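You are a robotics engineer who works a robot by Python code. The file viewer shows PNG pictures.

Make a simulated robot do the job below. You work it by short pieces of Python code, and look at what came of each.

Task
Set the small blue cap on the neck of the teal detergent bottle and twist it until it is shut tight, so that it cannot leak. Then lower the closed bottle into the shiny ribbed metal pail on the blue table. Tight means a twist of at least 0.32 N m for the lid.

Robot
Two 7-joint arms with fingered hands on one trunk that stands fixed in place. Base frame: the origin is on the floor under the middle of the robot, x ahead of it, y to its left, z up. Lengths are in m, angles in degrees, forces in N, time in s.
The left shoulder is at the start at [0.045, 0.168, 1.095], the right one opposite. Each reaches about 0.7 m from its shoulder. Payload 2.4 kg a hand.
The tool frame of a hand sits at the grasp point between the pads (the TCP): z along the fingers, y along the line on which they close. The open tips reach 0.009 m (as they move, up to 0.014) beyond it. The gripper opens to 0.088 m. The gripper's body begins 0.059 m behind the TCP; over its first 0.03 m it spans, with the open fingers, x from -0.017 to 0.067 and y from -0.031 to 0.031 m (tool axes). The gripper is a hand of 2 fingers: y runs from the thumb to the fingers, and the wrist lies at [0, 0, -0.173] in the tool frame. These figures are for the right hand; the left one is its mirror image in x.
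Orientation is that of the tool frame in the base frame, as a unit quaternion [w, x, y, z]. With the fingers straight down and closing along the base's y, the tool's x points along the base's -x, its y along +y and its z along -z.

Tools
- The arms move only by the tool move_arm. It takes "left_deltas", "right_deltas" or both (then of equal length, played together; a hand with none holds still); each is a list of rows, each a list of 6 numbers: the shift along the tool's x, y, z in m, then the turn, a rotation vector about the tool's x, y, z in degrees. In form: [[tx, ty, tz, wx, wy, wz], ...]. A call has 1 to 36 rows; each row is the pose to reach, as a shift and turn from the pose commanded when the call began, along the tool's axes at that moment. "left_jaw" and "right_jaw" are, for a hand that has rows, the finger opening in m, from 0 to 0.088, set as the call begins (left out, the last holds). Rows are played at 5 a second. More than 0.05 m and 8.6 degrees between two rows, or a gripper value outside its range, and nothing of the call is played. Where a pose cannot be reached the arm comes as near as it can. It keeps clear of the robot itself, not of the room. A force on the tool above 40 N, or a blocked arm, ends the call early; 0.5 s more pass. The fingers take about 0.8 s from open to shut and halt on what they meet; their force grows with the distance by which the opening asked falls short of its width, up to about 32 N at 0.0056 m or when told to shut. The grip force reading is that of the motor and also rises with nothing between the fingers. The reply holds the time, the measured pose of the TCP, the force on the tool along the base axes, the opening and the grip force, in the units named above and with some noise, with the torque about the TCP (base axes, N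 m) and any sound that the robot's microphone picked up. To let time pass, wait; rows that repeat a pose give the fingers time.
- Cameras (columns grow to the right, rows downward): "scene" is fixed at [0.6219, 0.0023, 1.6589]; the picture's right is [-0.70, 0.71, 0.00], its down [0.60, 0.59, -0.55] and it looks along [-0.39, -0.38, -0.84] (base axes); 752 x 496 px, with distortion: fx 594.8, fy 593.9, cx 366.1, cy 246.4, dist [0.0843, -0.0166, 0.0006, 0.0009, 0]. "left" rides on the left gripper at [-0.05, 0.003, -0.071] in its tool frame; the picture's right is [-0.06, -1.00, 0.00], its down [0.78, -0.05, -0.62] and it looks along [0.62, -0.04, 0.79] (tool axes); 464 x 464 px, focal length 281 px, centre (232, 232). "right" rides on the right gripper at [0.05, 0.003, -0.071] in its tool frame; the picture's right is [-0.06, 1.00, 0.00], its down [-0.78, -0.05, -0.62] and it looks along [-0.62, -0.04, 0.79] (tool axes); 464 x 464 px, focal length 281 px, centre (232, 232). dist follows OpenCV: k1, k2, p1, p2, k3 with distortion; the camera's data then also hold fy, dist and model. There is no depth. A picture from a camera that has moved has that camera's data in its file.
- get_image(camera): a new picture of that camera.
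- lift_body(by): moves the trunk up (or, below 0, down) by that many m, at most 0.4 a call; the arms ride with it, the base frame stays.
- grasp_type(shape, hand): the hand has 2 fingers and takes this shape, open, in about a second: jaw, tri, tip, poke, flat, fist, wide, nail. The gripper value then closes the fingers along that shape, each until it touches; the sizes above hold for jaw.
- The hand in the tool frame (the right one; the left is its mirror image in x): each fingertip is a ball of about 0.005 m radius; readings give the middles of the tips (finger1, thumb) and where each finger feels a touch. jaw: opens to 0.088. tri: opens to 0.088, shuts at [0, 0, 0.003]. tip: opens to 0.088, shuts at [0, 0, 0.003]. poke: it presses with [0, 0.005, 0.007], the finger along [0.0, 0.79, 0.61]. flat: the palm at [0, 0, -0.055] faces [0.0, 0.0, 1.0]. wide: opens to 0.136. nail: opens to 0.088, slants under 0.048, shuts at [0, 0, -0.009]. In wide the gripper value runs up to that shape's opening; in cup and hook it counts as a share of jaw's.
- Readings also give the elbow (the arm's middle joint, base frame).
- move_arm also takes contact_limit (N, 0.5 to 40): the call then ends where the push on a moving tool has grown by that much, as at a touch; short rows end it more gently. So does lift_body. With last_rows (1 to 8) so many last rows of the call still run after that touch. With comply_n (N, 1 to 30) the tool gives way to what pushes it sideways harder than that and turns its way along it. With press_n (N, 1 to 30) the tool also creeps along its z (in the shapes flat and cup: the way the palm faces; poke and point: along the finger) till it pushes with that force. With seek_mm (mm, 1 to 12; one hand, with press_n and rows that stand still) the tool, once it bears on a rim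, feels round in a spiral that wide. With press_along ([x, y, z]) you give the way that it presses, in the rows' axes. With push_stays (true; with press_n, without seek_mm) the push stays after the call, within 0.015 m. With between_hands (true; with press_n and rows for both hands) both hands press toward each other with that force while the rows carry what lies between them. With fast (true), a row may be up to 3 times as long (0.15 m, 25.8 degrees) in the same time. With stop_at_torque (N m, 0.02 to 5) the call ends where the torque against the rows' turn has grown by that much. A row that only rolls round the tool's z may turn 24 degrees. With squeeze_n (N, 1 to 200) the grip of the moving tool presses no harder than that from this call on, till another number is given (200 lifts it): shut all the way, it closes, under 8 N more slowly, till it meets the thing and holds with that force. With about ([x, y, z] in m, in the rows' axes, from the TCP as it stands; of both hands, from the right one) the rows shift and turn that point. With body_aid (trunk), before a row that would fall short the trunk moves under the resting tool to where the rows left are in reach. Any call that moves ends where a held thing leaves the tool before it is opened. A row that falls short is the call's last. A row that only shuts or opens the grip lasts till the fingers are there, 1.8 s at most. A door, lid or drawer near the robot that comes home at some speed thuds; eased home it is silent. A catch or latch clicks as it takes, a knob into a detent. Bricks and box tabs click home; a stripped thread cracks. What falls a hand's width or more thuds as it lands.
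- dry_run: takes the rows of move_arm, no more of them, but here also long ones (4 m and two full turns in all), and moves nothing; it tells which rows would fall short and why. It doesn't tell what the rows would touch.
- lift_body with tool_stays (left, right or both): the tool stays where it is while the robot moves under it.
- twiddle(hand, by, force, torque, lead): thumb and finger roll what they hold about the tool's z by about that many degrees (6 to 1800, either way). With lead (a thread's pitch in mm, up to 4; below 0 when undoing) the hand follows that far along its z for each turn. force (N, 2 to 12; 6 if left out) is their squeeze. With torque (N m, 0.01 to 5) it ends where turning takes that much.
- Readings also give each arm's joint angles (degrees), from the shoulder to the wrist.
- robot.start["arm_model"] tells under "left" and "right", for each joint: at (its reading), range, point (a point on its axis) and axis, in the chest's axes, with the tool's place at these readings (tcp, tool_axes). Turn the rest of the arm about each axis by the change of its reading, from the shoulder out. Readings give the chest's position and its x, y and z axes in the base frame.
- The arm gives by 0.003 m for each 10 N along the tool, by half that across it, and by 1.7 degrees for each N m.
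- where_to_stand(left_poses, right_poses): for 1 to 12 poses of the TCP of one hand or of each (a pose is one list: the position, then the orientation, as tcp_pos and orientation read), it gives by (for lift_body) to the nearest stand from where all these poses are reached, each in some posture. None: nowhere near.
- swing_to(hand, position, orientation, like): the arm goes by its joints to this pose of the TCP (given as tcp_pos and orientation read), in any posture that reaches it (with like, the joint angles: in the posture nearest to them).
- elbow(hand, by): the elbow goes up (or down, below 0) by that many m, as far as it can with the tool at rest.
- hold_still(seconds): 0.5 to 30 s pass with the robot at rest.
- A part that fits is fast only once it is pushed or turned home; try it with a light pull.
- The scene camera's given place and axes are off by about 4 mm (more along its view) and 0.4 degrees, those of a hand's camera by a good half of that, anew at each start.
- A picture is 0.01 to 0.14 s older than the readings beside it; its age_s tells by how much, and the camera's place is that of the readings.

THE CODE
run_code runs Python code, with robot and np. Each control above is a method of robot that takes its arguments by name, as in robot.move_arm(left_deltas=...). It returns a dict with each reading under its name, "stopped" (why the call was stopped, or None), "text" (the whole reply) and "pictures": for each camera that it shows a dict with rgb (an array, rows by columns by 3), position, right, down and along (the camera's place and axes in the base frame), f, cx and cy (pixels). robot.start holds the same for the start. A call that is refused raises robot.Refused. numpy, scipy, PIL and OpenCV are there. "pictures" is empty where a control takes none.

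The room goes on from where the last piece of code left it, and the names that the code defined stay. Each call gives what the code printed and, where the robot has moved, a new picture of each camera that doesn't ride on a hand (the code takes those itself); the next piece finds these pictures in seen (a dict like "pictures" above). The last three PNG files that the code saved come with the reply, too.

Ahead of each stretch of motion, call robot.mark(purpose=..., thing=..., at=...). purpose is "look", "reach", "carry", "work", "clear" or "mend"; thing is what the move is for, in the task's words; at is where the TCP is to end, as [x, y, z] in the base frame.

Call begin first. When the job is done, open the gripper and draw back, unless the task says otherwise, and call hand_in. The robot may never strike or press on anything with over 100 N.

Request:
begin()

```text
The code runs in /workdir/runs/start0.
clock: 0.0
left_tcp_pos: [0.3528, -0.0623, 1.1575]
left_orientation: [-0.001, 0.001, 1.0, 0.0]
left_wrist_force: [-0.9, 0.1, 0.5]
left_torque: [-0.01, 0.01, 0.0]
left_gripper_width: 0.0879
left_finger_force: 0.0
left_shape: jaw
left_fingertips: [[0.0001, 0.0493, 0.0028], [0.0005, -0.0505, 0.003]]
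left_joint angles: [120.6, 2.8, -70.3, 74.3, -69.7, 115.2, -9.5]
left_elbow: [0.2848, 0.1549, 1.2152]
right_tcp_pos: [0.2736, -0.4195, 1.1511]
right_orientation: [-0.001, -0.001, 1.0, 0.0]
right_wrist_force: [0.2, -1.1, 0.4]
right_torque: [-0.02, 0.0, 0.04]
right_gripper_width: 0.088
right_finger_force: 0.1
right_shape: jaw
right_fingertips: [[0.0001, 0.0487, 0.0049], [0.0, -0.0487, 0.0028]]
right_joint angles: [19.2, 116.3, 9.3, 89.4, 117.3, -112.0, -86.3]
right_elbow: [0.0419, -0.4059, 1.2207]
trunk travel left (down, up): [-0.325, 0.525]
chest position: [0.0291, -0.0029, 1.0962]
chest axes: [[0.9947, 0.0002, -0.1027], [0.0, 1.0, 0.0019], [0.1027, -0.0019, 0.9947]]
at 0 s; pictures: scene
```

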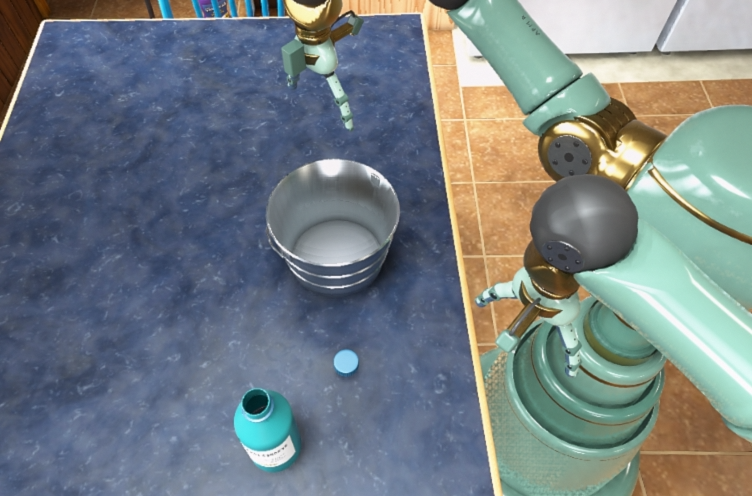

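```python
import numpy as np, cv2, json
from PIL import Image
s=robot.start
print({k:v for k,v in s.items() if k not in('pictures','text')})
P0=s['pictures']['scene']
print({k:v for k,v in P0.items() if k!='rgb'})
def save(p,name,scale=1,crop=None):
    im=Image.fromarray(p['rgb'] if isinstance(p,dict) else p)
    if crop: im=im.crop(crop)
    if scale!=1: im=im.resize((int(im.width*scale),int(im.height*scale)),Image.BICUBIC)
    im.save(name)
rl=robot.get_image(camera='left'); rr=robot.get_image(camera='right')
print(rl.keys())
L0=rl['pictures']['left']; R0=rr['pictures']['right']
print({k:v for k,v in L0.items() if k!='rgb'})
print({k:v for k,v in R0.items() if k!='rgb'})
save(P0,'s0.png',2); save(L0,'l0.png',2); save(R0,'r0.png',2)
```

```text
{'stopped': None, 'clock': 0.0, 'left_tcp_pos': [0.3528, -0.0623, 1.1575], 'left_orientation': [-0.001, 0.001, 1.0, 0.0], 'left_wrist_force': [-0.9, 0.1, 0.5], 'left_torque': [-0.01, 0.01, 0.0], 'left_gripper_width': 0.0879, 'left_finger_force': 0.0, 'left_shape': 'jaw', 'left_fingertips': [[0.0001, 0.0493, 0.0028], [0.0005, -0.0505, 0.003]], 'left_joint angles': [120.6, 2.8, -70.3, 74.3, -69.7, 115.2, -9.5], 'left_elbow': [0.2848, 0.1549, 1.2152], 'right_tcp_pos': [0.2736, -0.4195, 1.1511], 'right_orientation': [-0.001, -0.001, 1.0, 0.0], 'right_wrist_force': [0.2, -1.1, 0.4], 'right_torque': [-0.02, 0.0, 0.04], 'right_gripper_width': 0.088, 'right_finger_force': 0.1, 'right_shape': 'jaw', 'right_fingertips': [[0.0001, 0.0487, 0.0049], [0.0, -0.0487, 0.0028]], 'right_joint angles': [19.2, 116.3, 9.3, 89.4, 117.3, -112.0, -86.3], 'right_elbow': [0.0419, -0.4059, 1.2207], 'trunk travel left (down, up)': [-0.325, 0.525], 'chest position': [0.0291, -0.0029, 1.0962], 'chest axes': [[0.9947, 0.0002, -0.1027], [0.0, 1.0, 0.0019], [0.1027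, -0.0019, 0.9947]], 'arm_model': {'left': {'at': [120.58, 2.79, -70.33, 74.3, -69.65, 115.16, -9.54], 'range': [[-66.0, 170.0], [-23.0, 147.0], [-147.0, 147.0], [2.0, 144.0], [-164.0, 164.0], [-115.0, 115.0], [-172.0, 172.0]], 'point': [[0.0168, 0.1058, 0.0], [0.0168, 0.1699, -0.0002], [0.0864, 0.1739, 0.0413], [0.2453, 0.1575, 0.1465], [0.2773, 0.0945, 0.1929], [0.295, -0.0568, 0.2678], [0.3008, -0.0569, 0.2131]], 'axis': [[-0.0002, -1.0, 0.0019], [-0.5112, 0.0017, 0.8594], [-0.8584, -0.0495, -0.5105], [0.4954, -0.3378, -0.8003], [-0.1044, 0.8914, -0.441], [0.9808, 0.1657, 0.1027], [-0.1047, 0.0028, 0.9945]], 'slides': [False, False, False, False, False, False, False], 'tcp': [0.3131, -0.0572, 0.0956], 'tool_axes': [[-0.9945, 0.0, -0.1047], [0.0003, 1.0, -0.0028], [0.1047, -0.0028, -0.9945]]}, 'right': {'at': [19.24, 116.27, 9.28, 89.42, 117.29, -111.97, -86.26], 'range': [[-66.0, 170.0], [-23.0, 147.0], [-147.0, 147.0], [2.0, 144.0], [-164.0, 164.0], [-115.0, 115.0], [-172.0, 172.0]], 'point': [[0.0167, -0.1017, 0.0003], [0.0167, -0.1658, 0.0005], [0.0048, -0.2384, 0.0345], [0.0012, -0.406, 0.1265], [0.0673, -0.4256, 0.1753], [0.2168, -0.4149, 0.2548], [0.2226, -0.4151, 0.2001]], 'axis': [[-0.0002, -1.0, 0.0019], [-0.9432, -0.0004, -0.3322], [-0.1472, -0.8959, 0.4191], [-0.4461, 0.4384, 0.7803], [0.8813, 0.063, 0.4684], [0.0657, -0.9978, 0.0105], [0.1043, -0.0036, -0.9945]], 'slides': [False, False, False, False, False, False, False], 'tcp': [0.2349, -0.4156, 0.0827], 'tool_axes': [[-0.9945, -0.0013, -0.1043], [-0.0009, 1.0, -0.0037], [0.1043, -0.0036, -0.9945]]}}}
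{'position': array([0.6219, 0.0023, 1.6589]), 'right': array([-0.7015,  0.7127,  0.    ]), 'down': array([ 0.5962,  0.5868, -0.5478]), 'along': array([-0.3904, -0.3843, -0.8366]), 'f': 594.8, 'cx': 366.1, 'cy': 246.4, 'fy': 593.9, 'dist': array([ 0.0843, -0.0166,  0.0006,  0.0009,  0.    ]), 'model': 'radial', 'age_s': 0.029}
dict_keys(['stopped', 'text', 'taken', 'pictures'])
{'position': array([ 0.4037, -0.0585,  1.2272]), 'right': array([ 6.30e-02, -9.98e-01, -7.00e-04]), 'down': array([-0.7839, -0.0499,  0.6189]), 'along': array([-0.6177, -0.0384, -0.7855]), 'f': 281.4, 'cx': 232.0, 'cy': 232.0, 'age_s': 0.03}
{'position': array([ 0.2241, -0.4154,  1.2246]), 'right': array([6.130e-02, 9.982e-01, 3.000e-04]), 'down': array([ 0.7839, -0.0483,  0.619 ]), 'along': array([ 0.6179, -0.0378, -0.7853]), 'f': 281.4, 'cx': 232.0, 'cy': 232.0, 'age_s': 0.047}
at 0 s; pictures: s0.png, l0.png, r0.png
```

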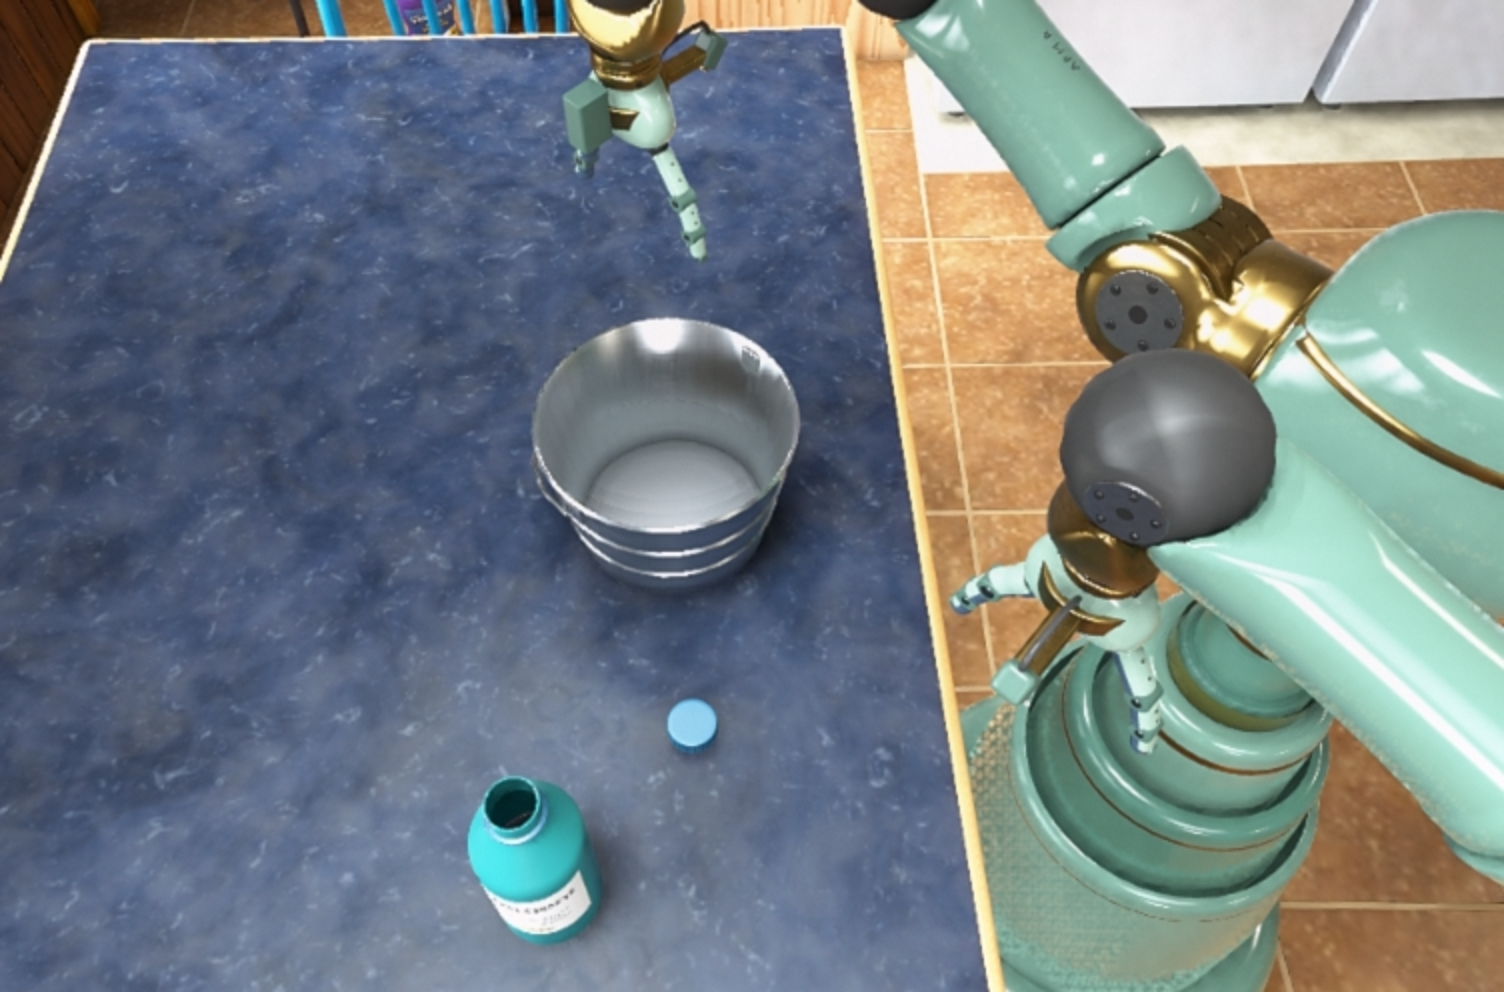

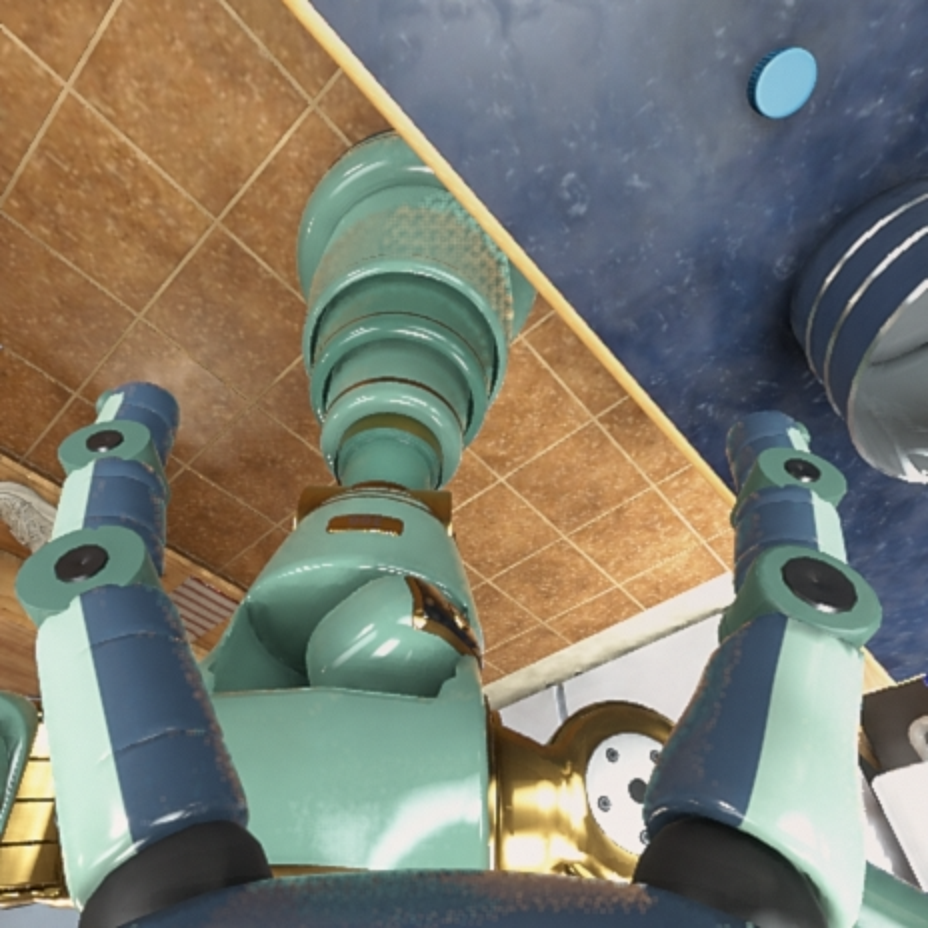

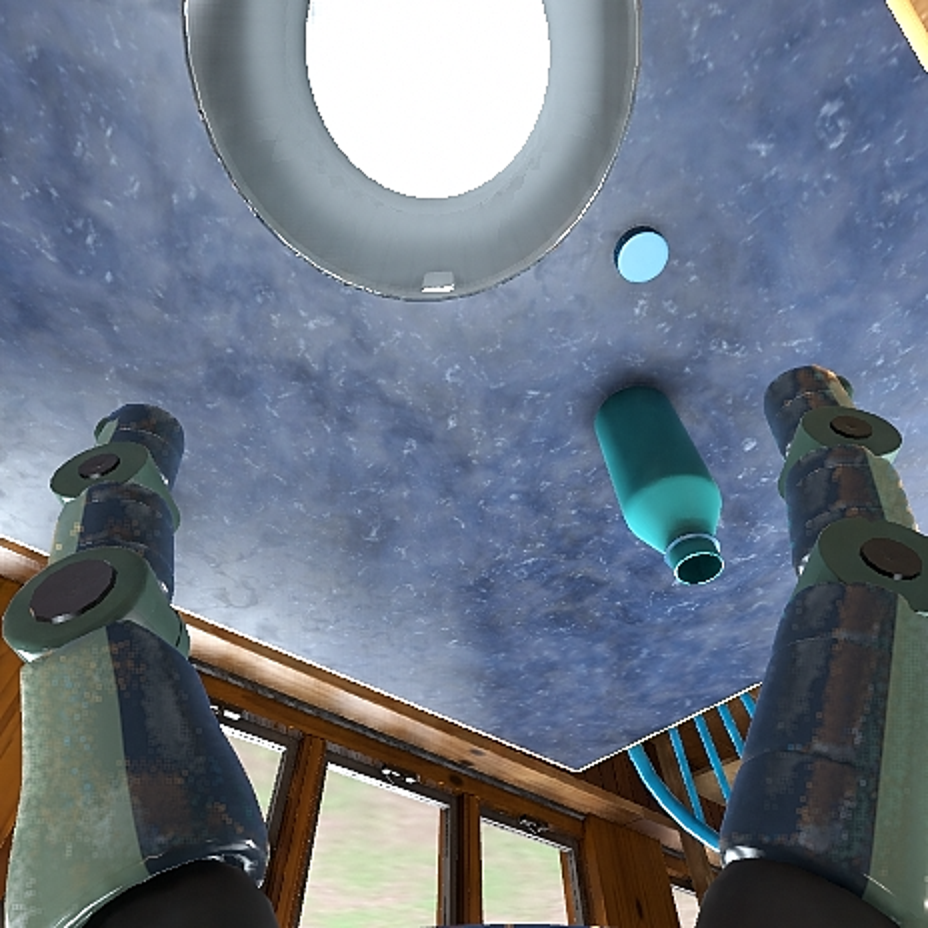

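```python
from scipy.spatial.transform import Rotation as Rot
from scipy.optimize import least_squares
def basis(p):
    return np.array([p['right'],p['down'],p['along']],float)
def ray(p,u,v):
    if 'dist' in p and p['dist'] is not None:
        K=np.array([[p['f'],0,p['cx']],[0,p['fy'],p['cy']],[0,0,1]])
        x,y=cv2.undistortPoints(np.array([[[u,v]]],float),K,np.array(p['dist'],float))[0,0]
    else:
        x=(u-p['cx'])/p['f']; y=(v-p['cy'])/p['f']
    d=np.array([x,y,1])@basis(p)
    return np.array(p['position'],float),d/np.linalg.norm(d)
def proj(p,X):
    X=np.atleast_2d(X)
    c=(X-p['position'])@basis(p).T
    x=c[:,0]/c[:,2]; y=c[:,1]/c[:,2]
    if 'dist' in p and p['dist'] is not None:
        k1,k2,p1,p2,k3=p['dist']; r2=x*x+y*y
        k=1+k1*r2+k2*r2*r2+k3*r2**3
        x,y=x*k+2*p1*x*y+p2*(r2+2*x*x), y*k+p1*(r2+2*y*y)+2*p2*x*y
    return np.stack([p['f']*x+p['cx'],p.get('fy',p['f'])*y+p['cy']],1)
def tri(obs):
    A=np.zeros((3,3));b=np.zeros(3)
    rs=[ray(*o) for o in obs]
    for o,d in rs:
        M=np.eye(3)-np.outer(d,d);A+=M;b+=M@o
    X=np.linalg.solve(A,b)
    return X,[round(float(np.linalg.norm(np.cross(X-o,d))),4) for o,d in rs]
def onz(p,u,v,z):
    o,d=ray(p,u,v); return o+d*(z-o[2])/d[2]
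np.set_printoptions(precision=4,suppress=True,linewidth=160)
print('cap',tri([(P0,346,361),(L0,392,41),(R0,321,128.5)]))
print('cap',tri([(L0,392,41),(R0,321,128.5)]))
print('neck',tri([(P0,256,401.5),(R0,349.5,283.5)]))
save(P0,'a.png',7,(220,340,370,480)); save(R0,'b.png',6,(280,100,390,300)); save(L0,'c.png',8,(360,10,430,80))
```

```text
cap (array([ 0.3833, -0.2796,  0.7617]), [0.0016, 0.0012, 0.0008])
cap (array([ 0.3843, -0.2799,  0.7602]), [0.0002, 0.0002])
neck (array([ 0.5451, -0.2626,  0.9493]), [0.0017, 0.0017])
at 0 s; pictures: a.png, b.png, c.png
```

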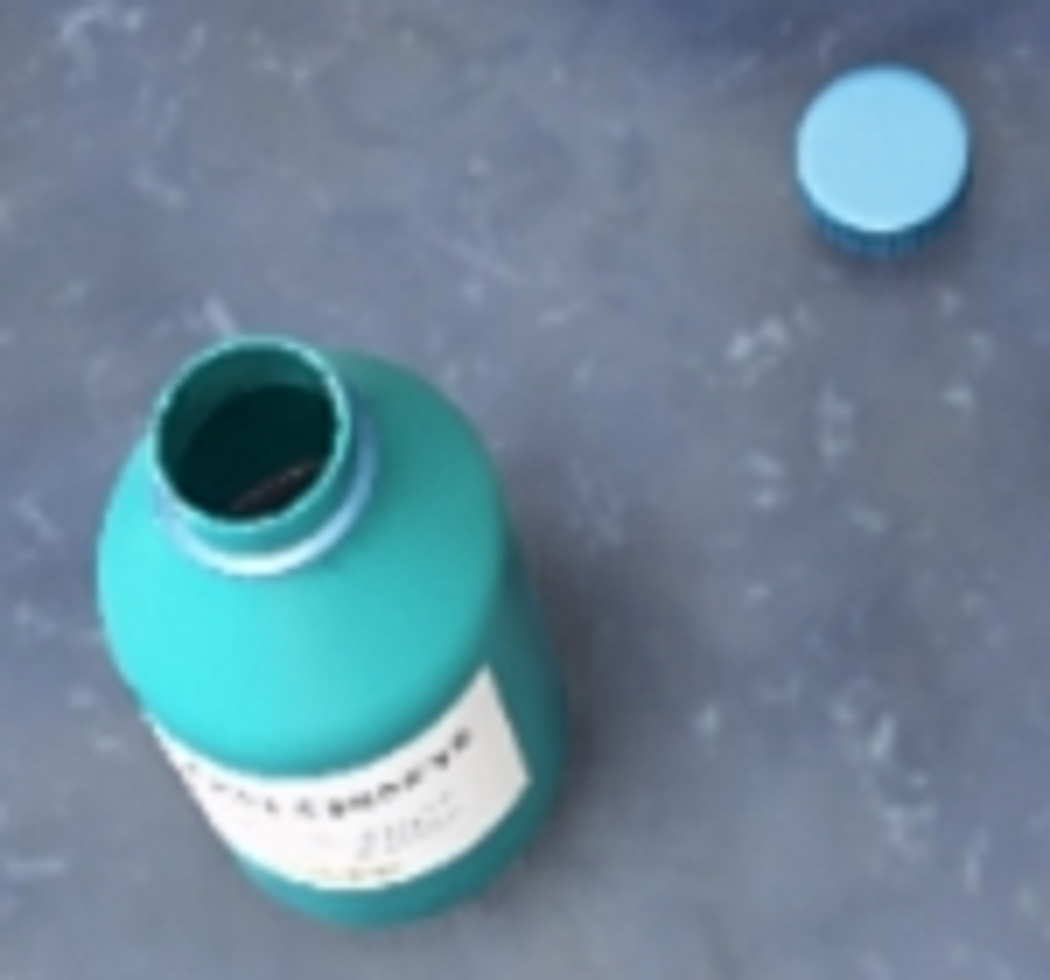

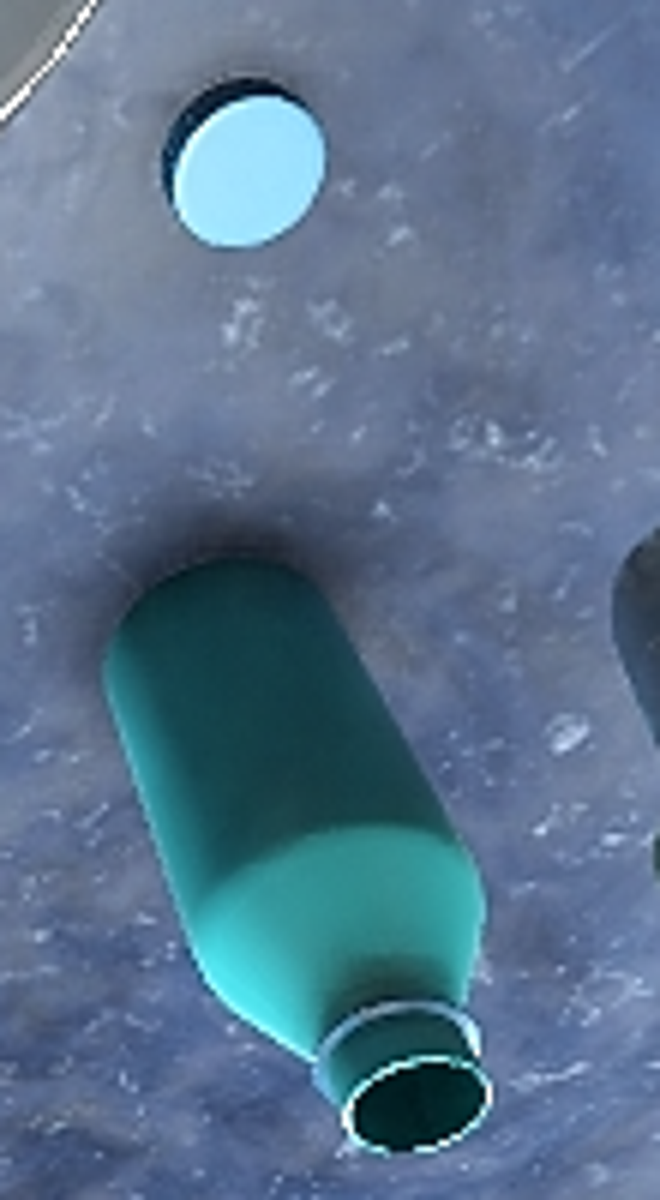

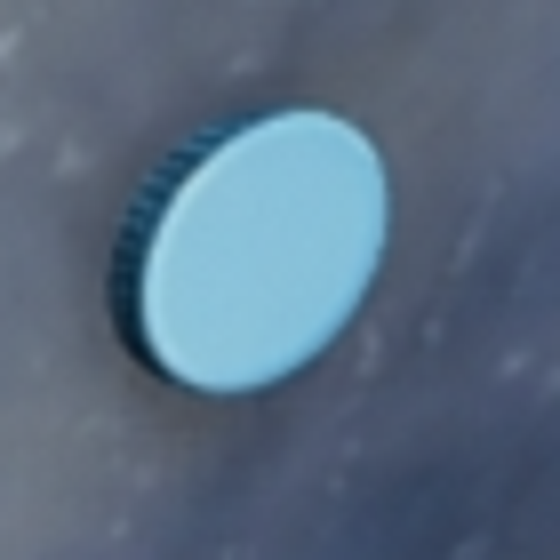

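```python
def circ(c,r,n=360):
    t=np.linspace(0,2*np.pi,n,endpoint=False)
    return np.stack([c[0]+r*np.cos(t),c[1]+r*np.sin(t),np.full(n,c[2])],1)
def fitcirc(obs,x0):
    def res(x):
        out=[]
        for p,pts in obs:
            q=proj(p,circ(x[:3],x[3],1440))
            for pt in pts:
                out.append(np.min(np.linalg.norm(q-pt,axis=1)))
        return np.array(out)
    r=least_squares(res,x0,x_scale=0.001,diff_step=1e-3)
    return r.x,np.sqrt(np.mean(r.fun**2))
def fitcirc2(obs,x0):
    def res(x):
        out=[]
        for p,pts in obs:
            for pt in pts:
                X=onz(p,pt[0],pt[1],x[2]); out.append(np.linalg.norm(X[:2]-x[:2])-x[3])
        return np.array(out)
    r=least_squares(res,x0)
    return r.x,np.sqrt(np.mean(r.fun**2))
A=lambda pts:np.array(pts)/7+[220,340]
B=lambda pts:np.array(pts)/6+[280,100]
C=lambda pts:np.array(pts)/8+[360,10]
capobs=[(P0,A([(797,150),(882,66),(968,148),(882,232),(822,208),(943,90),(822,90),(943,208)])),
 (R0,B([(174,190),(268,95),(325,155),(235,247),(200,125),(300,215),(190,232),(308,112)])),
 (L0,C([(143,305),(305,109),(388,205),(225,394),(200,165),(335,335),(168,370),(365,135)]))]
print('cap',fitcirc2(capobs,[0.384,-0.28,0.76,0.02]))
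for o in capobs:
    print(fitcirc2([o],[0.384,-0.28,0.76,0.02]))
neckobs=[(P0,A([(152,440),(258,336),(352,420),(245,526),(185,365),(322,495),(325,358),(178,502)])),
 (R0,B([(343,1118),(440,1055),(492,1092),(395,1153),(380,1072),(460,1136)]))]
print('neck',fitcirc2(neckobs,[0.545,-0.263,0.95,0.017]))
pailobs=[(P0,np.array([(533,432),(665,319),(799,420),(665,531),(570,358),(762,352),(572,503),(765,490)])/2),
 (R0,np.array([(185,30),(205,130),(260,225),(340,283),(425,301),(520,275),(590,205),(630,110),(640,30)])/2),
 (L0,np.array([(848,405),(865,345),(925,283),(860,450),(900,480)])/2)]
print('pail',fitcirc2(pailobs,[0.25,-0.42,0.88,0.1]))
pb=[(P0,np.array([(592,485),(620,455),(675,440),(730,455),(757,485)])/2),(R0,np.array([(306,45),(325,130),(370,182),(430,198),(495,178),(535,125),(551,45)])/2)]
print('pail bottom',fitcirc2(pb,[0.25,-0.42,0.75,0.07]))
```

```text
cap (array([ 0.3832, -0.2795,  0.7639,  0.0199]), np.float64(0.0007859715687595745))
(array([0.6219, 0.0023, 1.659 , 0.    ]), np.float64(3.0009584162616186e-08))
(array([ 0.2241, -0.4154,  1.2246,  0.    ]), np.float64(3.972004305589475e-09))
(array([ 0.4037, -0.0585,  1.2272,  0.    ]), np.float64(1.8203398604366053e-09))
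neck (array([ 0.5451, -0.2621,  0.9508,  0.0172]), np.float64(0.0014432556918855248))
pail (array([ 0.2504, -0.4405,  0.8903,  0.1076]), np.float64(0.002357448218927564))
pail bottom (array([ 0.2491, -0.4421,  0.7363,  0.0865]), np.float64(0.0013708674452252941))
at 0 s; pictures: none, as the robot has not moved
```

```python
from PIL import ImageDraw
def overlay(p,circs,name,scale,crop):
    im=Image.fromarray(p['rgb']).crop(crop); im=im.resize((int(im.width*scale),int(im.height*scale)),Image.BICUBIC)
    d=ImageDraw.Draw(im)
    for c,r,col in circs:
        q=(proj(p,circ(c,r,90))-crop[:2])*scale
        for a in q: d.ellipse([a[0]-1,a[1]-1,a[0]+1,a[1]+1],fill=col)
    im.save(name)
# bottle base
base=[(P0,A([(300,908),(390,925),(470,897),(535,835),(565,760)])),(R0,B([(108,650),(150,595),(200,568),(255,558),(300,570)]))]
print(fitcirc2(base,[0.545,-0.262,0.75,0.037]))
sh=[(P0,A([(100,560),(120,660),(180,730),(290,755),(400,720),(480,620),(497,520),(460,415),(380,360)])),(R0,B([(200,925),(270,860),(370,825),(450,840),(485,900)]))]
print(fitcirc2(sh,[0.545,-0.262,0.89,0.037]))
bx,by=0.5451,-0.2621
cs=[((bx,by,0.9508),0.0172,'red'),((bx,by,0.932),0.02,'red'),((bx,by,0.89),0.04,'yellow'),((bx,by,0.745),0.04,'yellow'),((0.3835,-0.2797,0.762),0.02,'red'),((0.3835,-0.2797,0.745),0.02,'yellow')]
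overlay(P0,cs,'a.png',7,(220,340,370,480)); overlay(R0,cs,'b.png',6,(280,100,390,300)); overlay(L0,cs,'c.png',8,(360,10,430,80))
# table edge
for p,pts in [(P0,[(422,20),(436,150),(470,350),(493,495)]),(L0,[(157,0),(260,125),(365,243)]),(R0,[(443,0),(463,36)])]:
    for z in (0.745,):
        print([onz(p,*q,z)[:2] for q in pts])
print([onz(P0,*q,0.745) for q in [(44,22),(0,138)]],onz(R0,289,384,0.745))
```

```text
(array([ 0.5446, -0.2642,  0.7643,  0.0412]), np.float64(0.0010008765043008551))
(array([ 0.5458, -0.2619,  0.8877,  0.0369]), np.float64(0.0015504746348366557))
[array([-0.3643, -0.7798]), array([-0.0733, -0.4813]), array([ 0.2209, -0.1534]), array([0.3704, 0.0076])]
[array([0.4081, 0.0415]), array([ 0.2557, -0.1146]), array([ 0.0121, -0.3827])]
[array([ 0.2306, -0.1375]), array([ 0.2723, -0.0939])]
[array([ 0.2765, -1.3987,  0.745 ]), array([ 0.5274, -1.1288,  0.745 ])] [ 1.345  -0.2683  0.745 ]
at 0 s; pictures: a.png, b.png, c.png
```

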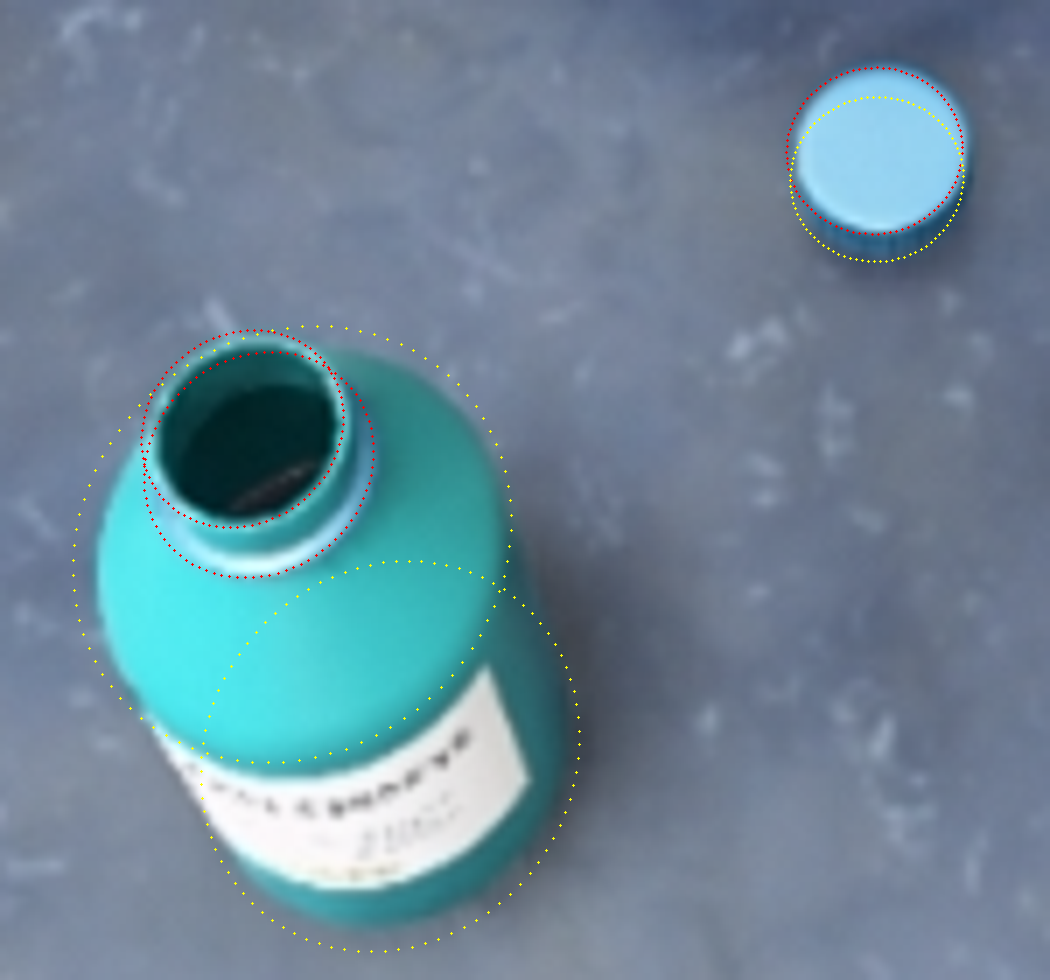

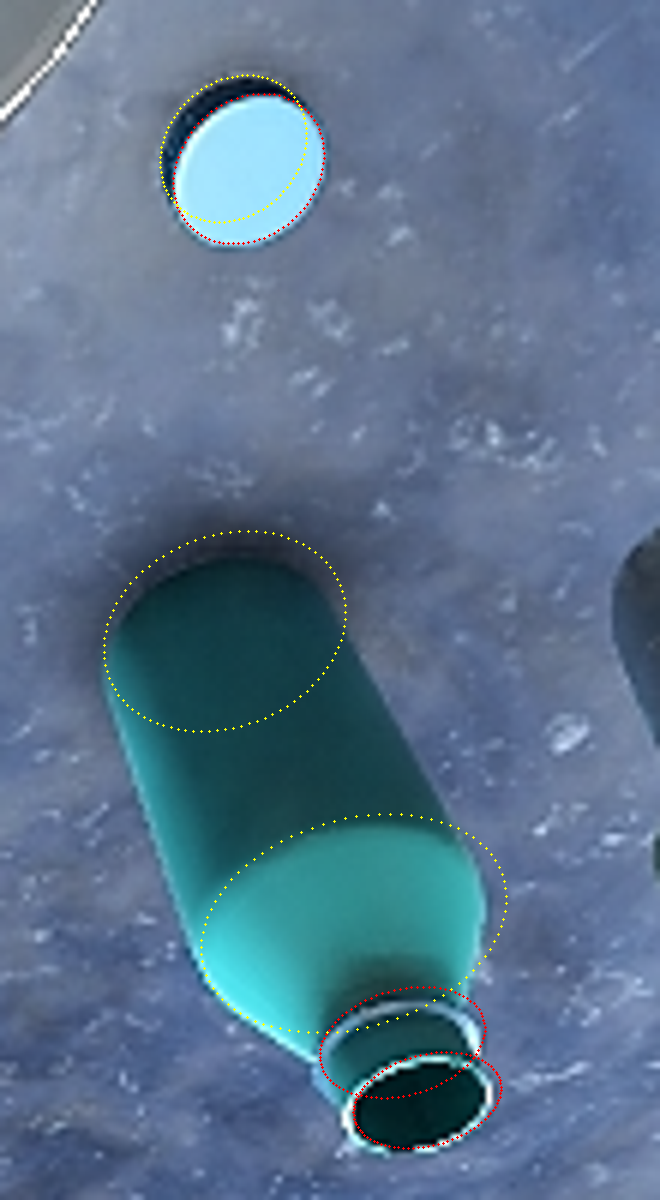

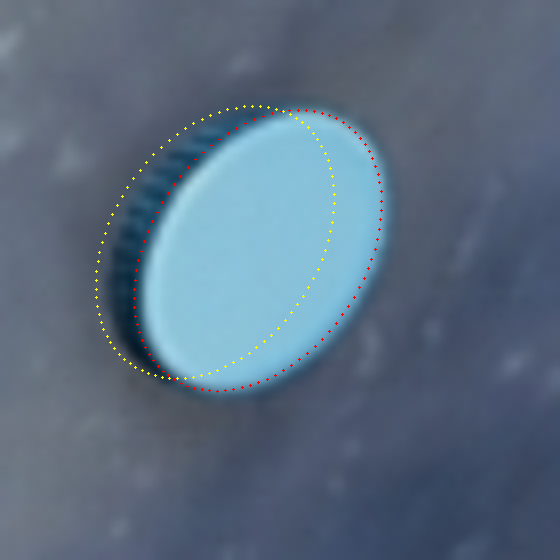

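```python
def Rq(q): return Rot.from_quat([q[1],q[2],q[3],q[0]])
def qR(R):
    q=(R if isinstance(R,Rot) else Rot.from_matrix(R)).as_quat(); return [float(q[3]),float(q[0]),float(q[1]),float(q[2])]
def Rdown(yaw):  # fingers down; yaw 0 = start orientation
    return Rot.from_euler('z',yaw,degrees=True)*Rot.from_matrix(np.diag([-1,1,-1.]))
def Rside(az,pitch,xdown=True):
    a,p=np.radians([az,pitch])
    z=np.array([np.cos(a)*np.cos(p),np.sin(a)*np.cos(p),-np.sin(p)])
    y=np.array([np.sin(a),-np.cos(a),0.])
    if not xdown: y=-y
    y=-y
    x=np.cross(y,z)
    return Rot.from_matrix(np.stack([x,y,z],1))
print(Rside(-40,0).as_matrix())
pose=lambda p,R:[float(v) for v in p]+qR(R)
def wts(l=None,r=None):
    kw={}
    if l: kw['left_poses']=l
    if r: kw['right_poses']=r
    try:
        o=robot.where_to_stand(**kw); return o['text']
    except robot.Refused as e: return 'REF '+str(e)
print('R cap',wts(r=[pose((0.384,-0.28,0.757),Rdown(0))]))
print('R neck',wts(r=[pose((0.545,-0.262,0.96),Rdown(0)),pose((0.545,-0.262,0.99),Rdown(0))]))
print('L cap',wts(l=[pose((0.384,-0.28,0.757),Rdown(0))]))
print('L neck',wts(l=[pose((0.545,-0.262,0.96),Rdown(0))]))
for pitch in (0,15,30):
    print('L side',pitch,wts(l=[pose((0.545,-0.262,0.84),Rside(-42,pitch))]))
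    print('both',pitch,wts(l=[pose((0.545,-0.262,0.84),Rside(-42,pitch))],r=[pose((0.384,-0.28,0.757),Rdown(0)),pose((0.545,-0.262,0.96),Rdown(0)),pose((0.545,-0.262,0.99),Rdown(0))]))
print('R pail',wts(r=[pose((0.25,-0.44,0.96),Rdown(0)),pose((0.25,-0.44,1.13),Rdown(0))]))
```

```text
[[ 0.      0.6428  0.766 ]
 [ 0.      0.766  -0.6428]
 [-1.      0.      0.    ]]
R cap by: 0.0
R neck by: None
L cap by: None
L neck by: None
L side 0 by: -0.3
both 0 by: None
L side 15 by: -0.3
both 15 by: None
L side 30 by: -0.2
both 30 by: None
R pail by: 0.0
at 0 s; pictures: scene
```

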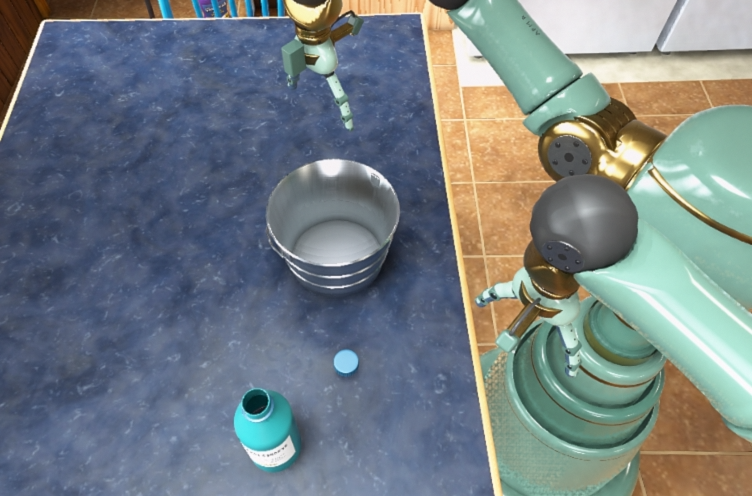

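```python
AM=s['arm_model']
def chest(rd): return np.array(rd['chest position']),np.array(rd['chest axes']).T
def fk(hand,q,ch=None):
    m=AM[hand]; R=np.eye(3); t=np.zeros(3); pts=[]
    for i in range(7):
        a=np.array(m['axis'][i]);a=a/np.linalg.norm(a);p=np.array(m['point'][i])
        pts.append(R@p+t)
        Ri=Rot.from_rotvec(a*np.radians(q[i]-m['at'][i])).as_matrix()
        t=t+R@(p-Ri@p); R=R@Ri
    P=R@np.array(m['tcp'])+t; O=R@np.array(m['tool_axes']).T
    c,C_=ch if ch is not None else CH0
    return c+C_@P, C_@O, [c+C_@x for x in pts]
CH0=chest(s)
for h in ('left','right'):
    P,O,pts=fk(h,s[h+'_joint angles']); print(P,s[h+'_tcp_pos']); print(O); print(np.array(pts)); 
    pts=np.array(pts); print(np.linalg.norm(pts[3]-pts[1]),np.linalg.norm(pts[5]-pts[3]),np.linalg.norm(P-pts[5]))
    # max reach
    q=np.array(s[h+'_joint angles'],float)
    for e in (2,10,20,30,40,60):
        q[3]=e; p_=fk(h,q)[2]; print(e,np.linalg.norm(p_[5]-p_[1]),end='; ')
    print()
for x,y in [(0.545,-0.262),(0.52,-0.25),(0.5,-0.23),(0.47,-0.2),(0.45,-0.18),(0.42,-0.15),(0.40,-0.12)]:
    print(x,y,'R',wts(r=[pose((x,y,0.95),Rdown(0)),pose((x,y,0.98),Rdown(0))]),'|',[wts(l=[pose((x,y,0.84),Rside(np.degrees(np.arctan2(y-0.168,x-0.045)),p))]) for p in (0,15,30)])
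```

```text
[ 0.3504 -0.0601  1.1593] [0.3528, -0.0623, 1.1575]
[[-1.     -0.001   0.003 ]
 [-0.001   1.     -0.0006]
 [-0.003  -0.0006 -1.    ]]
[[ 0.0458  0.1029  1.0947]
 [ 0.0458  0.167   1.0946]
 [ 0.1193  0.171   1.1288]
 [ 0.2881  0.1544  1.2171]
 [ 0.3247  0.0914  1.2599]
 [ 0.3499 -0.06    1.3324]
 [ 0.3501 -0.06    1.2774]]
0.2718182315133647 0.25121401005947325 0.17314727839435326
2 0.5210164117507646; 10 0.5229441771121215; 20 0.5217768920945866; 30 0.5166449131982784; 40 0.507587471063883; 60 0.47800278772457444; 
[ 0.2712 -0.4186  1.1536] [0.2736, -0.4195, 1.1511]
[[-0.9999 -0.0018  0.0008]
 [-0.0018  1.     -0.002 ]
 [-0.0008 -0.002  -0.9999]]
[[ 0.0457 -0.1046  1.0946]
 [ 0.0458 -0.1687  1.0947]
 [ 0.0374 -0.2413  1.1296]
 [ 0.0433 -0.4091  1.2213]
 [ 0.1141 -0.4288  1.263 ]
 [ 0.271  -0.4182  1.3267]
 [ 0.2711 -0.4183  1.2717]]
0.27168512288812346 0.25104174056582174 0.1730487772539745
2 0.5207082331083249; 10 0.5226438143054136; 20 0.5214881675128054; 30 0.5163698375397443; 40 0.5073279844884209; 60 0.4777800040738964; 
0.545 -0.262 R by: None | ['by: -0.3', 'by: -0.3', 'by: -0.2']
0.52 -0.25 R by: 0.0 | ['by: -0.3', 'by: -0.3', 'by: -0.2']
0.5 -0.23 R by: 0.0 | ['by: -0.2', 'by: -0.2', 'by: -0.2']
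0.47 -0.2 R by: 0.0 | ['by: -0.1', 'by: -0.1', 'by: -0.1']
0.45 -0.18 R by: 0.0 | ['by: -0.1', 'by: 0.0', 'by: 0.0']
0.42 -0.15 R by: 0.0 | ['by: -0.2', 'by: 0.0', 'by: 0.0']
0.4 -0.12 R by: 0.0 | ['by: 0.0', 'by: -0.1', 'by: 0.0']
at 0 s; pictures: scene
```

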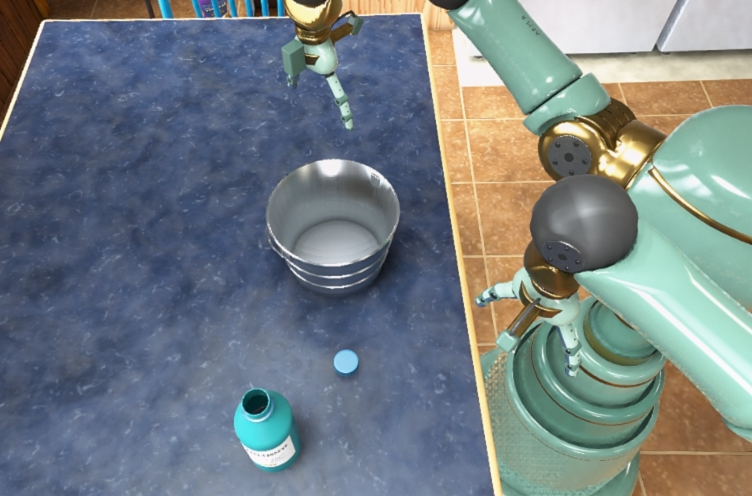

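```python
from scipy.spatial.transform import Slerp
from scipy.interpolate import CubicSpline, PchipInterpolator
cmd={h:(np.array(s[h+'_tcp_pos']),Rq(s[h+'_orientation'])) for h in('left','right')}
def rows_from(h,poses,base=None):
    p0,R0_=base or cmd[h]
    return [[float(v) for v in np.r_[R0_.inv().apply(np.array(p)-p0),np.degrees((R0_.inv()*R).as_rotvec())]] for p,R in poses]
def ease(n):
    t=np.arange(1,n+1)/n
    return 0.5*(1-np.cos(np.pi*t))*0.7+0.3*t
def bez(ctrl,u):
    c=[np.array(x,float) for x in ctrl]
    while len(c)>1: c=[(1-u)*a+u*b for a,b in zip(c[:-1],c[1:])]
    return c[0]
def path(p0,Ra,p1,Rb,n,via=()):
    sl=Slerp([0,1],Rot.concatenate([Ra,Rb]))
    return [(bez([p0,*via,p1],u),sl(min(u,1))) for u in ease(n)]
def steps(h,poses,base=None):
    pr=[base or cmd[h]]+list(poses)
    return max(np.linalg.norm(a[0]-b[0]) for a,b in zip(pr[:-1],pr[1:])).round(4),round(max(np.degrees((a[1].inv()*b[1]).magnitude()) for a,b in zip(pr[:-1],pr[1:])),2)
def Rtilt(yaw,tilt): return Rdown(yaw)*Rot.from_euler('y',-tilt,degrees=True)
print(Rtilt(0,15).as_matrix())
def dry(l=None,r=None):
    kw={}
    if l: kw['left_deltas']=rows_from('left',l)
    if r: kw['right_deltas']=rows_from('right',r)
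    try: return robot.dry_run(**kw)
    except robot.Refused as e: return {'text':'REF '+str(e)}
W=np.array([0.45,-0.15])
for az in (-40,-55,-70):
  for pitch in (10,20):
    Rl=Rside(az,pitch); g=np.r_[W,0.825]; pre=g-0.08*Rl.apply([0,0,1])
    pl=path(*cmd['left'],pre,Rl,16)+[(g,Rl)]
    o=dry(l=pl); print(az,pitch,steps('left',pl[:-1]),o['text'])
print(o.keys())
Rr=Rtilt(0,12)
pr=path(*cmd['right'],np.array([0.535,-0.262,0.99]),Rr,12)+[(np.array([0.545,-0.262,0.943]),Rr)]
print(dry(r=pr))
```

```text
[[-0.9659  0.      0.2588]
 [ 0.      1.      0.    ]
 [-0.2588  0.     -0.9659]]
-40 10 (np.float64(0.0281), np.float64(7.66)) left hand would fall short: row 11, 12, 13, 14, 15, 16, 17 (row 11: joint 5 at its end (1 is at the shoulder); short by 0.005 m and 1.0 degrees; another posture of the arm reaches the last pose; with body_aid the robot looks for a place from which the rows are in reach)
left fingertips at the last pose, as now bent (base frame): [[0.483, -0.112, 0.825], [0.42, -0.188, 0.825]]
-40 20 (np.float64(0.027), np.float64(6.91)) left hand would fall short: row 13, 14, 15, 16, 17 (row 13: joint 5 at its end (1 is at the shoulder); short by 0.021 m and 5.0 degrees; another posture of the arm reaches the last pose; with body_aid the robot looks for a place from which the rows are in reach)
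left fingertips at the last pose, as now bent (base frame): [[0.483, -0.112, 0.825], [0.42, -0.188, 0.825]]
-55 10 (np.float64(0.0282), np.float64(8.22)) every row is in reach
left fingertips at the last pose, as now bent (base frame): [[0.491, -0.122, 0.825], [0.41, -0.179, 0.825]]
-55 20 (np.float64(0.0271), np.float64(7.56)) every row is in reach
left fingertips at the last pose, as now bent (base frame): [[0.491, -0.122, 0.825], [0.41, -0.179, 0.825]]
-70 10 (np.float64(0.0284), np.float64(8.9)) every row is in reach
left fingertips at the last pose, as now bent (base frame): [[0.497, -0.134, 0.825], [0.404, -0.168, 0.825]]
-70 20 (np.float64(0.0273), np.float64(8.33)) every row is in reach
left fingertips at the last pose, as now bent (base frame): [[0.497, -0.134, 0.825], [0.404, -0.168, 0.825]]
dict_keys(['stopped', 'text', 'every row is in reach', 'left fingertips at the last pose, as now bent (base frame)', 'pictures'])
{'stopped': None, 'text': 'every row is in reach\nright fingertips at the last pose, as now bent (base frame): [[0.545, -0.212, 0.941], [0.545, -0.31, 0.942]]', 'every row is in reach': '', 'right fingertips at the last pose, as now bent (base frame)': [[0.545, -0.212, 0.941], [0.545, -0.31, 0.942]], 'pictures': {}}
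at 0 s; pictures: scene
```

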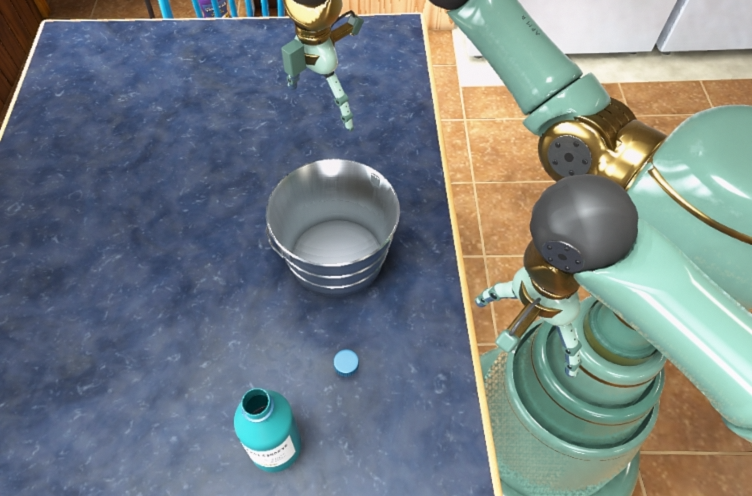

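```python
def ik(h,p,R,q0,ch=None,w=0.002):
    lo,hi=np.array(AM[h]['range']).T; q0=np.clip(np.array(q0,float),lo+.01,hi-.01)
    def res(q):
        P,O,_=fk(h,q,ch)
        return np.r_[(P-p)*100,Rot.from_matrix(O@R.as_matrix().T).as_rotvec()*20,w*(q-q0)]
    r=least_squares(res,q0,bounds=(lo,hi),max_nfev=40)
    return r.x,np.linalg.norm(r.fun[:6])
def sim(h,poses,q,every=3):
    for i,(p,R) in enumerate(poses):
        q,e=ik(h,p,R,q)
        if i%every==0 or i==len(poses)-1: print(i,p,q.round(0),'err %.2f'%e,'elbow',fk(h,q)[2][3].round(3))
    return q
Rl=Rside(-60,15); g=np.r_[W,0.825]; pre=g-0.085*Rl.apply([0,0,1])
pl=path(*cmd['left'],pre,Rl,17)+[(g,Rl)]
ql=sim('left',pl,s['left_joint angles'],4)
print('right')
q=sim('right',pr,s['right_joint angles'],4)
seq=path(*pr[-1],np.r_[W,0.943],Rr,4); q=sim('right',seq,q)
seq=path(*seq[-1],np.array([0.384,-0.28,0.757]),Rdown(60),8); q=sim('right',seq,q,4)
seq=path(*seq[-1],np.r_[W,0.95],Rdown(60),8); q=sim('right',seq,q,4)
seq=path(*seq[-1],np.array([0.40,-0.25,1.13]),Rdown(60),4)+[(np.array([0.25,-0.44,1.13]),Rdown(60)),(np.array([0.25,-0.44,0.95]),Rdown(60))]; q=sim('right',seq,q,1)
```

```text
0 [ 0.3541 -0.0627  1.1502] [119.   3. -71.  76. -71. 113. -10.] err 0.00 elbow [0.291 0.157 1.212]
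4 [ 0.3656 -0.0661  1.0869] [110.  13. -73. 100. -86.  97. -13.] err 0.00 elbow [0.305 0.201 1.17 ]
8 [ 0.3832 -0.0713  0.9895] [  93.   25.  -82.  122. -122.   72.  -19.] err 0.00 elbow [0.302 0.259 1.087]
12 [ 0.3999 -0.0762  0.8973] [  71.   34.  -90.  119. -163.   39.  -28.] err 0.00 elbow [0.263 0.295 0.993]
16 [ 0.4089 -0.0789  0.847 ] [  48.   32.  -75.  105. -164.   15.  -56.] err 0.00 elbow [0.215 0.29  0.92 ]
17 [ 0.45  -0.15   0.825] [  53.   15.  -79.   82. -163.   10.  -56.] err 0.00 elbow [0.246 0.21  0.916]
right
0 [ 0.2833 -0.4137  1.1452] [  16.  117.   10.   90.  118. -109.  -85.] err 0.00 elbow [ 0.05  -0.408  1.223]
4 [ 0.3741 -0.359   1.0892] [ -9. 124.  20.  91. 122. -87. -78.] err 0.00 elbow [ 0.112 -0.387  1.242]
8 [ 0.4886 -0.29    1.0186] [-39. 140.  31.  77. 127. -66. -75.] err 0.00 elbow [ 0.215 -0.33   1.233]
12 [ 0.545 -0.262  0.943] [-59. 147.  41.  63. 123. -60. -74.] err 0.00 elbow [ 0.269 -0.301  1.175]
0 [ 0.5281 -0.2421  0.943 ] [-55. 146.  39.  72. 120. -57. -67.] err 0.00 elbow [ 0.261 -0.305  1.189]
3 [ 0.45  -0.15   0.943] [-47. 147.  41. 102. 107. -53. -36.] err 0.00 elbow [ 0.246 -0.301  1.222]
0 [ 0.4458 -0.1583  0.9311] [-48. 145.  40. 103. 106. -52. -40.] err 0.00 elbow [ 0.245 -0.308  1.215]
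4 [ 0.4057 -0.2373  0.8181] [-61. 133.  34. 102.  98. -45. -85.] err 0.00 elbow [ 0.236 -0.354  1.15 ]
7 [ 0.384 -0.28   0.757] [ -66.  139.   20.   95.  108.  -33. -115.] err 0.00 elbow [ 0.253 -0.34   1.136]
0 [ 0.3882 -0.2717  0.7694] [ -64.  140.   20.   96.  108.  -34. -114.] err 0.00 elbow [ 0.253 -0.337  1.144]
4 [ 0.4283 -0.1927  0.8866] [ -51.  147.   31.   97.  119.  -52. -111.] err 0.00 elbow [ 0.255 -0.304  1.203]
7 [ 0.45 -0.15  0.95] [ -55.  147.   51.   90.  116.  -70. -106.] err 0.00 elbow [ 0.261 -0.298  1.198]
0 [ 0.4411 -0.1678  0.982 ] [ -50.  143.   51.   92.  117.  -74. -108.] err 0.00 elbow [ 0.244 -0.314  1.21 ]
1 [ 0.425 -0.2    1.04 ] [ -41.  137.   52.   93.  120.  -83. -112.] err 0.00 elbow [ 0.214 -0.335  1.228]
2 [ 0.4089 -0.2322  1.098 ] [ -34.  134.   53.   89.  122.  -94. -117.] err 0.00 elbow [ 0.188 -0.348  1.24 ]
3 [ 0.4  -0.25  1.13] [ -30.  133.   54.   86.  123. -100. -120.] err 0.00 elbow [ 0.177 -0.351  1.247]
4 [ 0.25 -0.44  1.13] [  34.  110.   -2.   93.  111. -115. -148.] err 0.00 elbow [ 0.027 -0.423  1.189]
5 [ 0.25 -0.44  0.95] [  39.  115.  -46.  111.  107.  -73. -148.] err 0.00 elbow [ 0.008 -0.421  1.187]
at 0 s; pictures: none, as the robot has not moved
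```

```python
log=[]
def mv(l=None,r=None,show=True,**kw):
    if l: kw['left_deltas']=rows_from('left',l)
    if r: kw['right_deltas']=rows_from('right',r)
    o=robot.move_arm(**kw); log.append(o)
    for h,ps in(('left',l),('right',r)):
        if ps:
            if o['stopped']: cmd[h]=(np.array(o[h+'_tcp_pos']),Rq(o[h+'_orientation']))
            else: cmd[h]=(np.array(ps[-1][0],float),ps[-1][1])
    if show: print(o['text'])
    return o
def pic(c): return robot.get_image(camera=c)['pictures'][c]
Rl=Rside(-72,18); g=np.r_[W,0.825]; preL=g-0.085*Rl.apply([0,0,1])
Rr=Rtilt(0,12); gN=np.array([0.5451,-0.2625,0.943]); hov=gN-0.048*Rr.apply([0,0,1])
n=19
pl=path(*cmd['left'],preL,Rl,n,via=[(0.385,-0.03,0.95)])
pr=path(*cmd['right'],hov,Rr,n,via=[(0.50,-0.275,1.09)])
print(steps('left',pl),steps('right',pr))
d=dry(l=pl+[(g,Rl)],r=pr+[(gN,Rr)]); print(d['text'])
if 'every row is in reach' in d['text'] and steps('left',pl)[1]<8.6:
    robot.mark(purpose='reach',thing='teal detergent bottle',at=[float(v) for v in hov])
    o=mv(l=pl,r=pr,right_jaw=0.062,left_jaw=0.088)
    print(o['pictures'].keys())
    R1=pic('right'); L1=pic('left'); save(R1,'r1.png',2); save(L1,'l1.png',2)
```

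```text
(np.float64(0.0243), np.float64(7.23)) (np.float64(0.0286), np.float64(0.89))
every row is in reach
left fingertips at the last pose, as now bent (base frame): [[0.497, -0.135, 0.825], [0.403, -0.166, 0.825]]
right fingertips at the last pose, as now bent (base frame): [[0.545, -0.213, 0.941], [0.545, -0.311, 0.942]]
clock: 4.9
left_tcp_pos: [0.4241, -0.0711, 0.8534]
left_orientation: [0.477, 0.475, 0.655, -0.344]
left_wrist_force: [0.0, -0.4, -0.2]
left_torque: [-0.01, 0.01, -0.02]
left_gripper_width: 0.0879
left_finger_force: 0.1
left_shape: jaw
left_fingertips: [[0.0001, 0.0493, 0.0028], [0.0005, -0.0505, 0.003]]
left_joint angles: [75.2, 33.1, -103.2, 97.6, -130.6, -3.2, -71.7]
left_elbow: [0.2695, 0.2935, 1.0061]
right_tcp_pos: [0.5325, -0.2622, 0.9921]
right_orientation: [0.104, -0.001, 0.995, -0.001]
right_wrist_force: [-0.2, -0.1, -0.7]
right_torque: [0.03, 0.03, 0.06]
right_gripper_width: 0.0612
right_finger_force: 0.0
right_shape: jaw
right_fingertips: [[0.0003, 0.036, 0.0038], [0.0002, -0.0364, 0.0028]]
right_joint angles: [-51.7, 144.6, 41.6, 67.6, 121.5, -65.5, -72.2]
right_elbow: [0.2516, -0.3106, 1.2048]
left joints allow a turn about the tool's z of: [130.0, -270.0]
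right joints allow a turn about the tool's z of: [240.0, -100.0]
trunk travel left (down, up): [-0.325, 0.525]
chest position: [0.0286, -0.0009, 1.0974]
chest axes: [[0.9947, 0.0, -0.1029], [0.0, 1.0, 0.0005], [0.1029, -0.0005, 0.9947]]
dict_keys([])
at 5 s; pictures: scene, r1.png, l1.png
```

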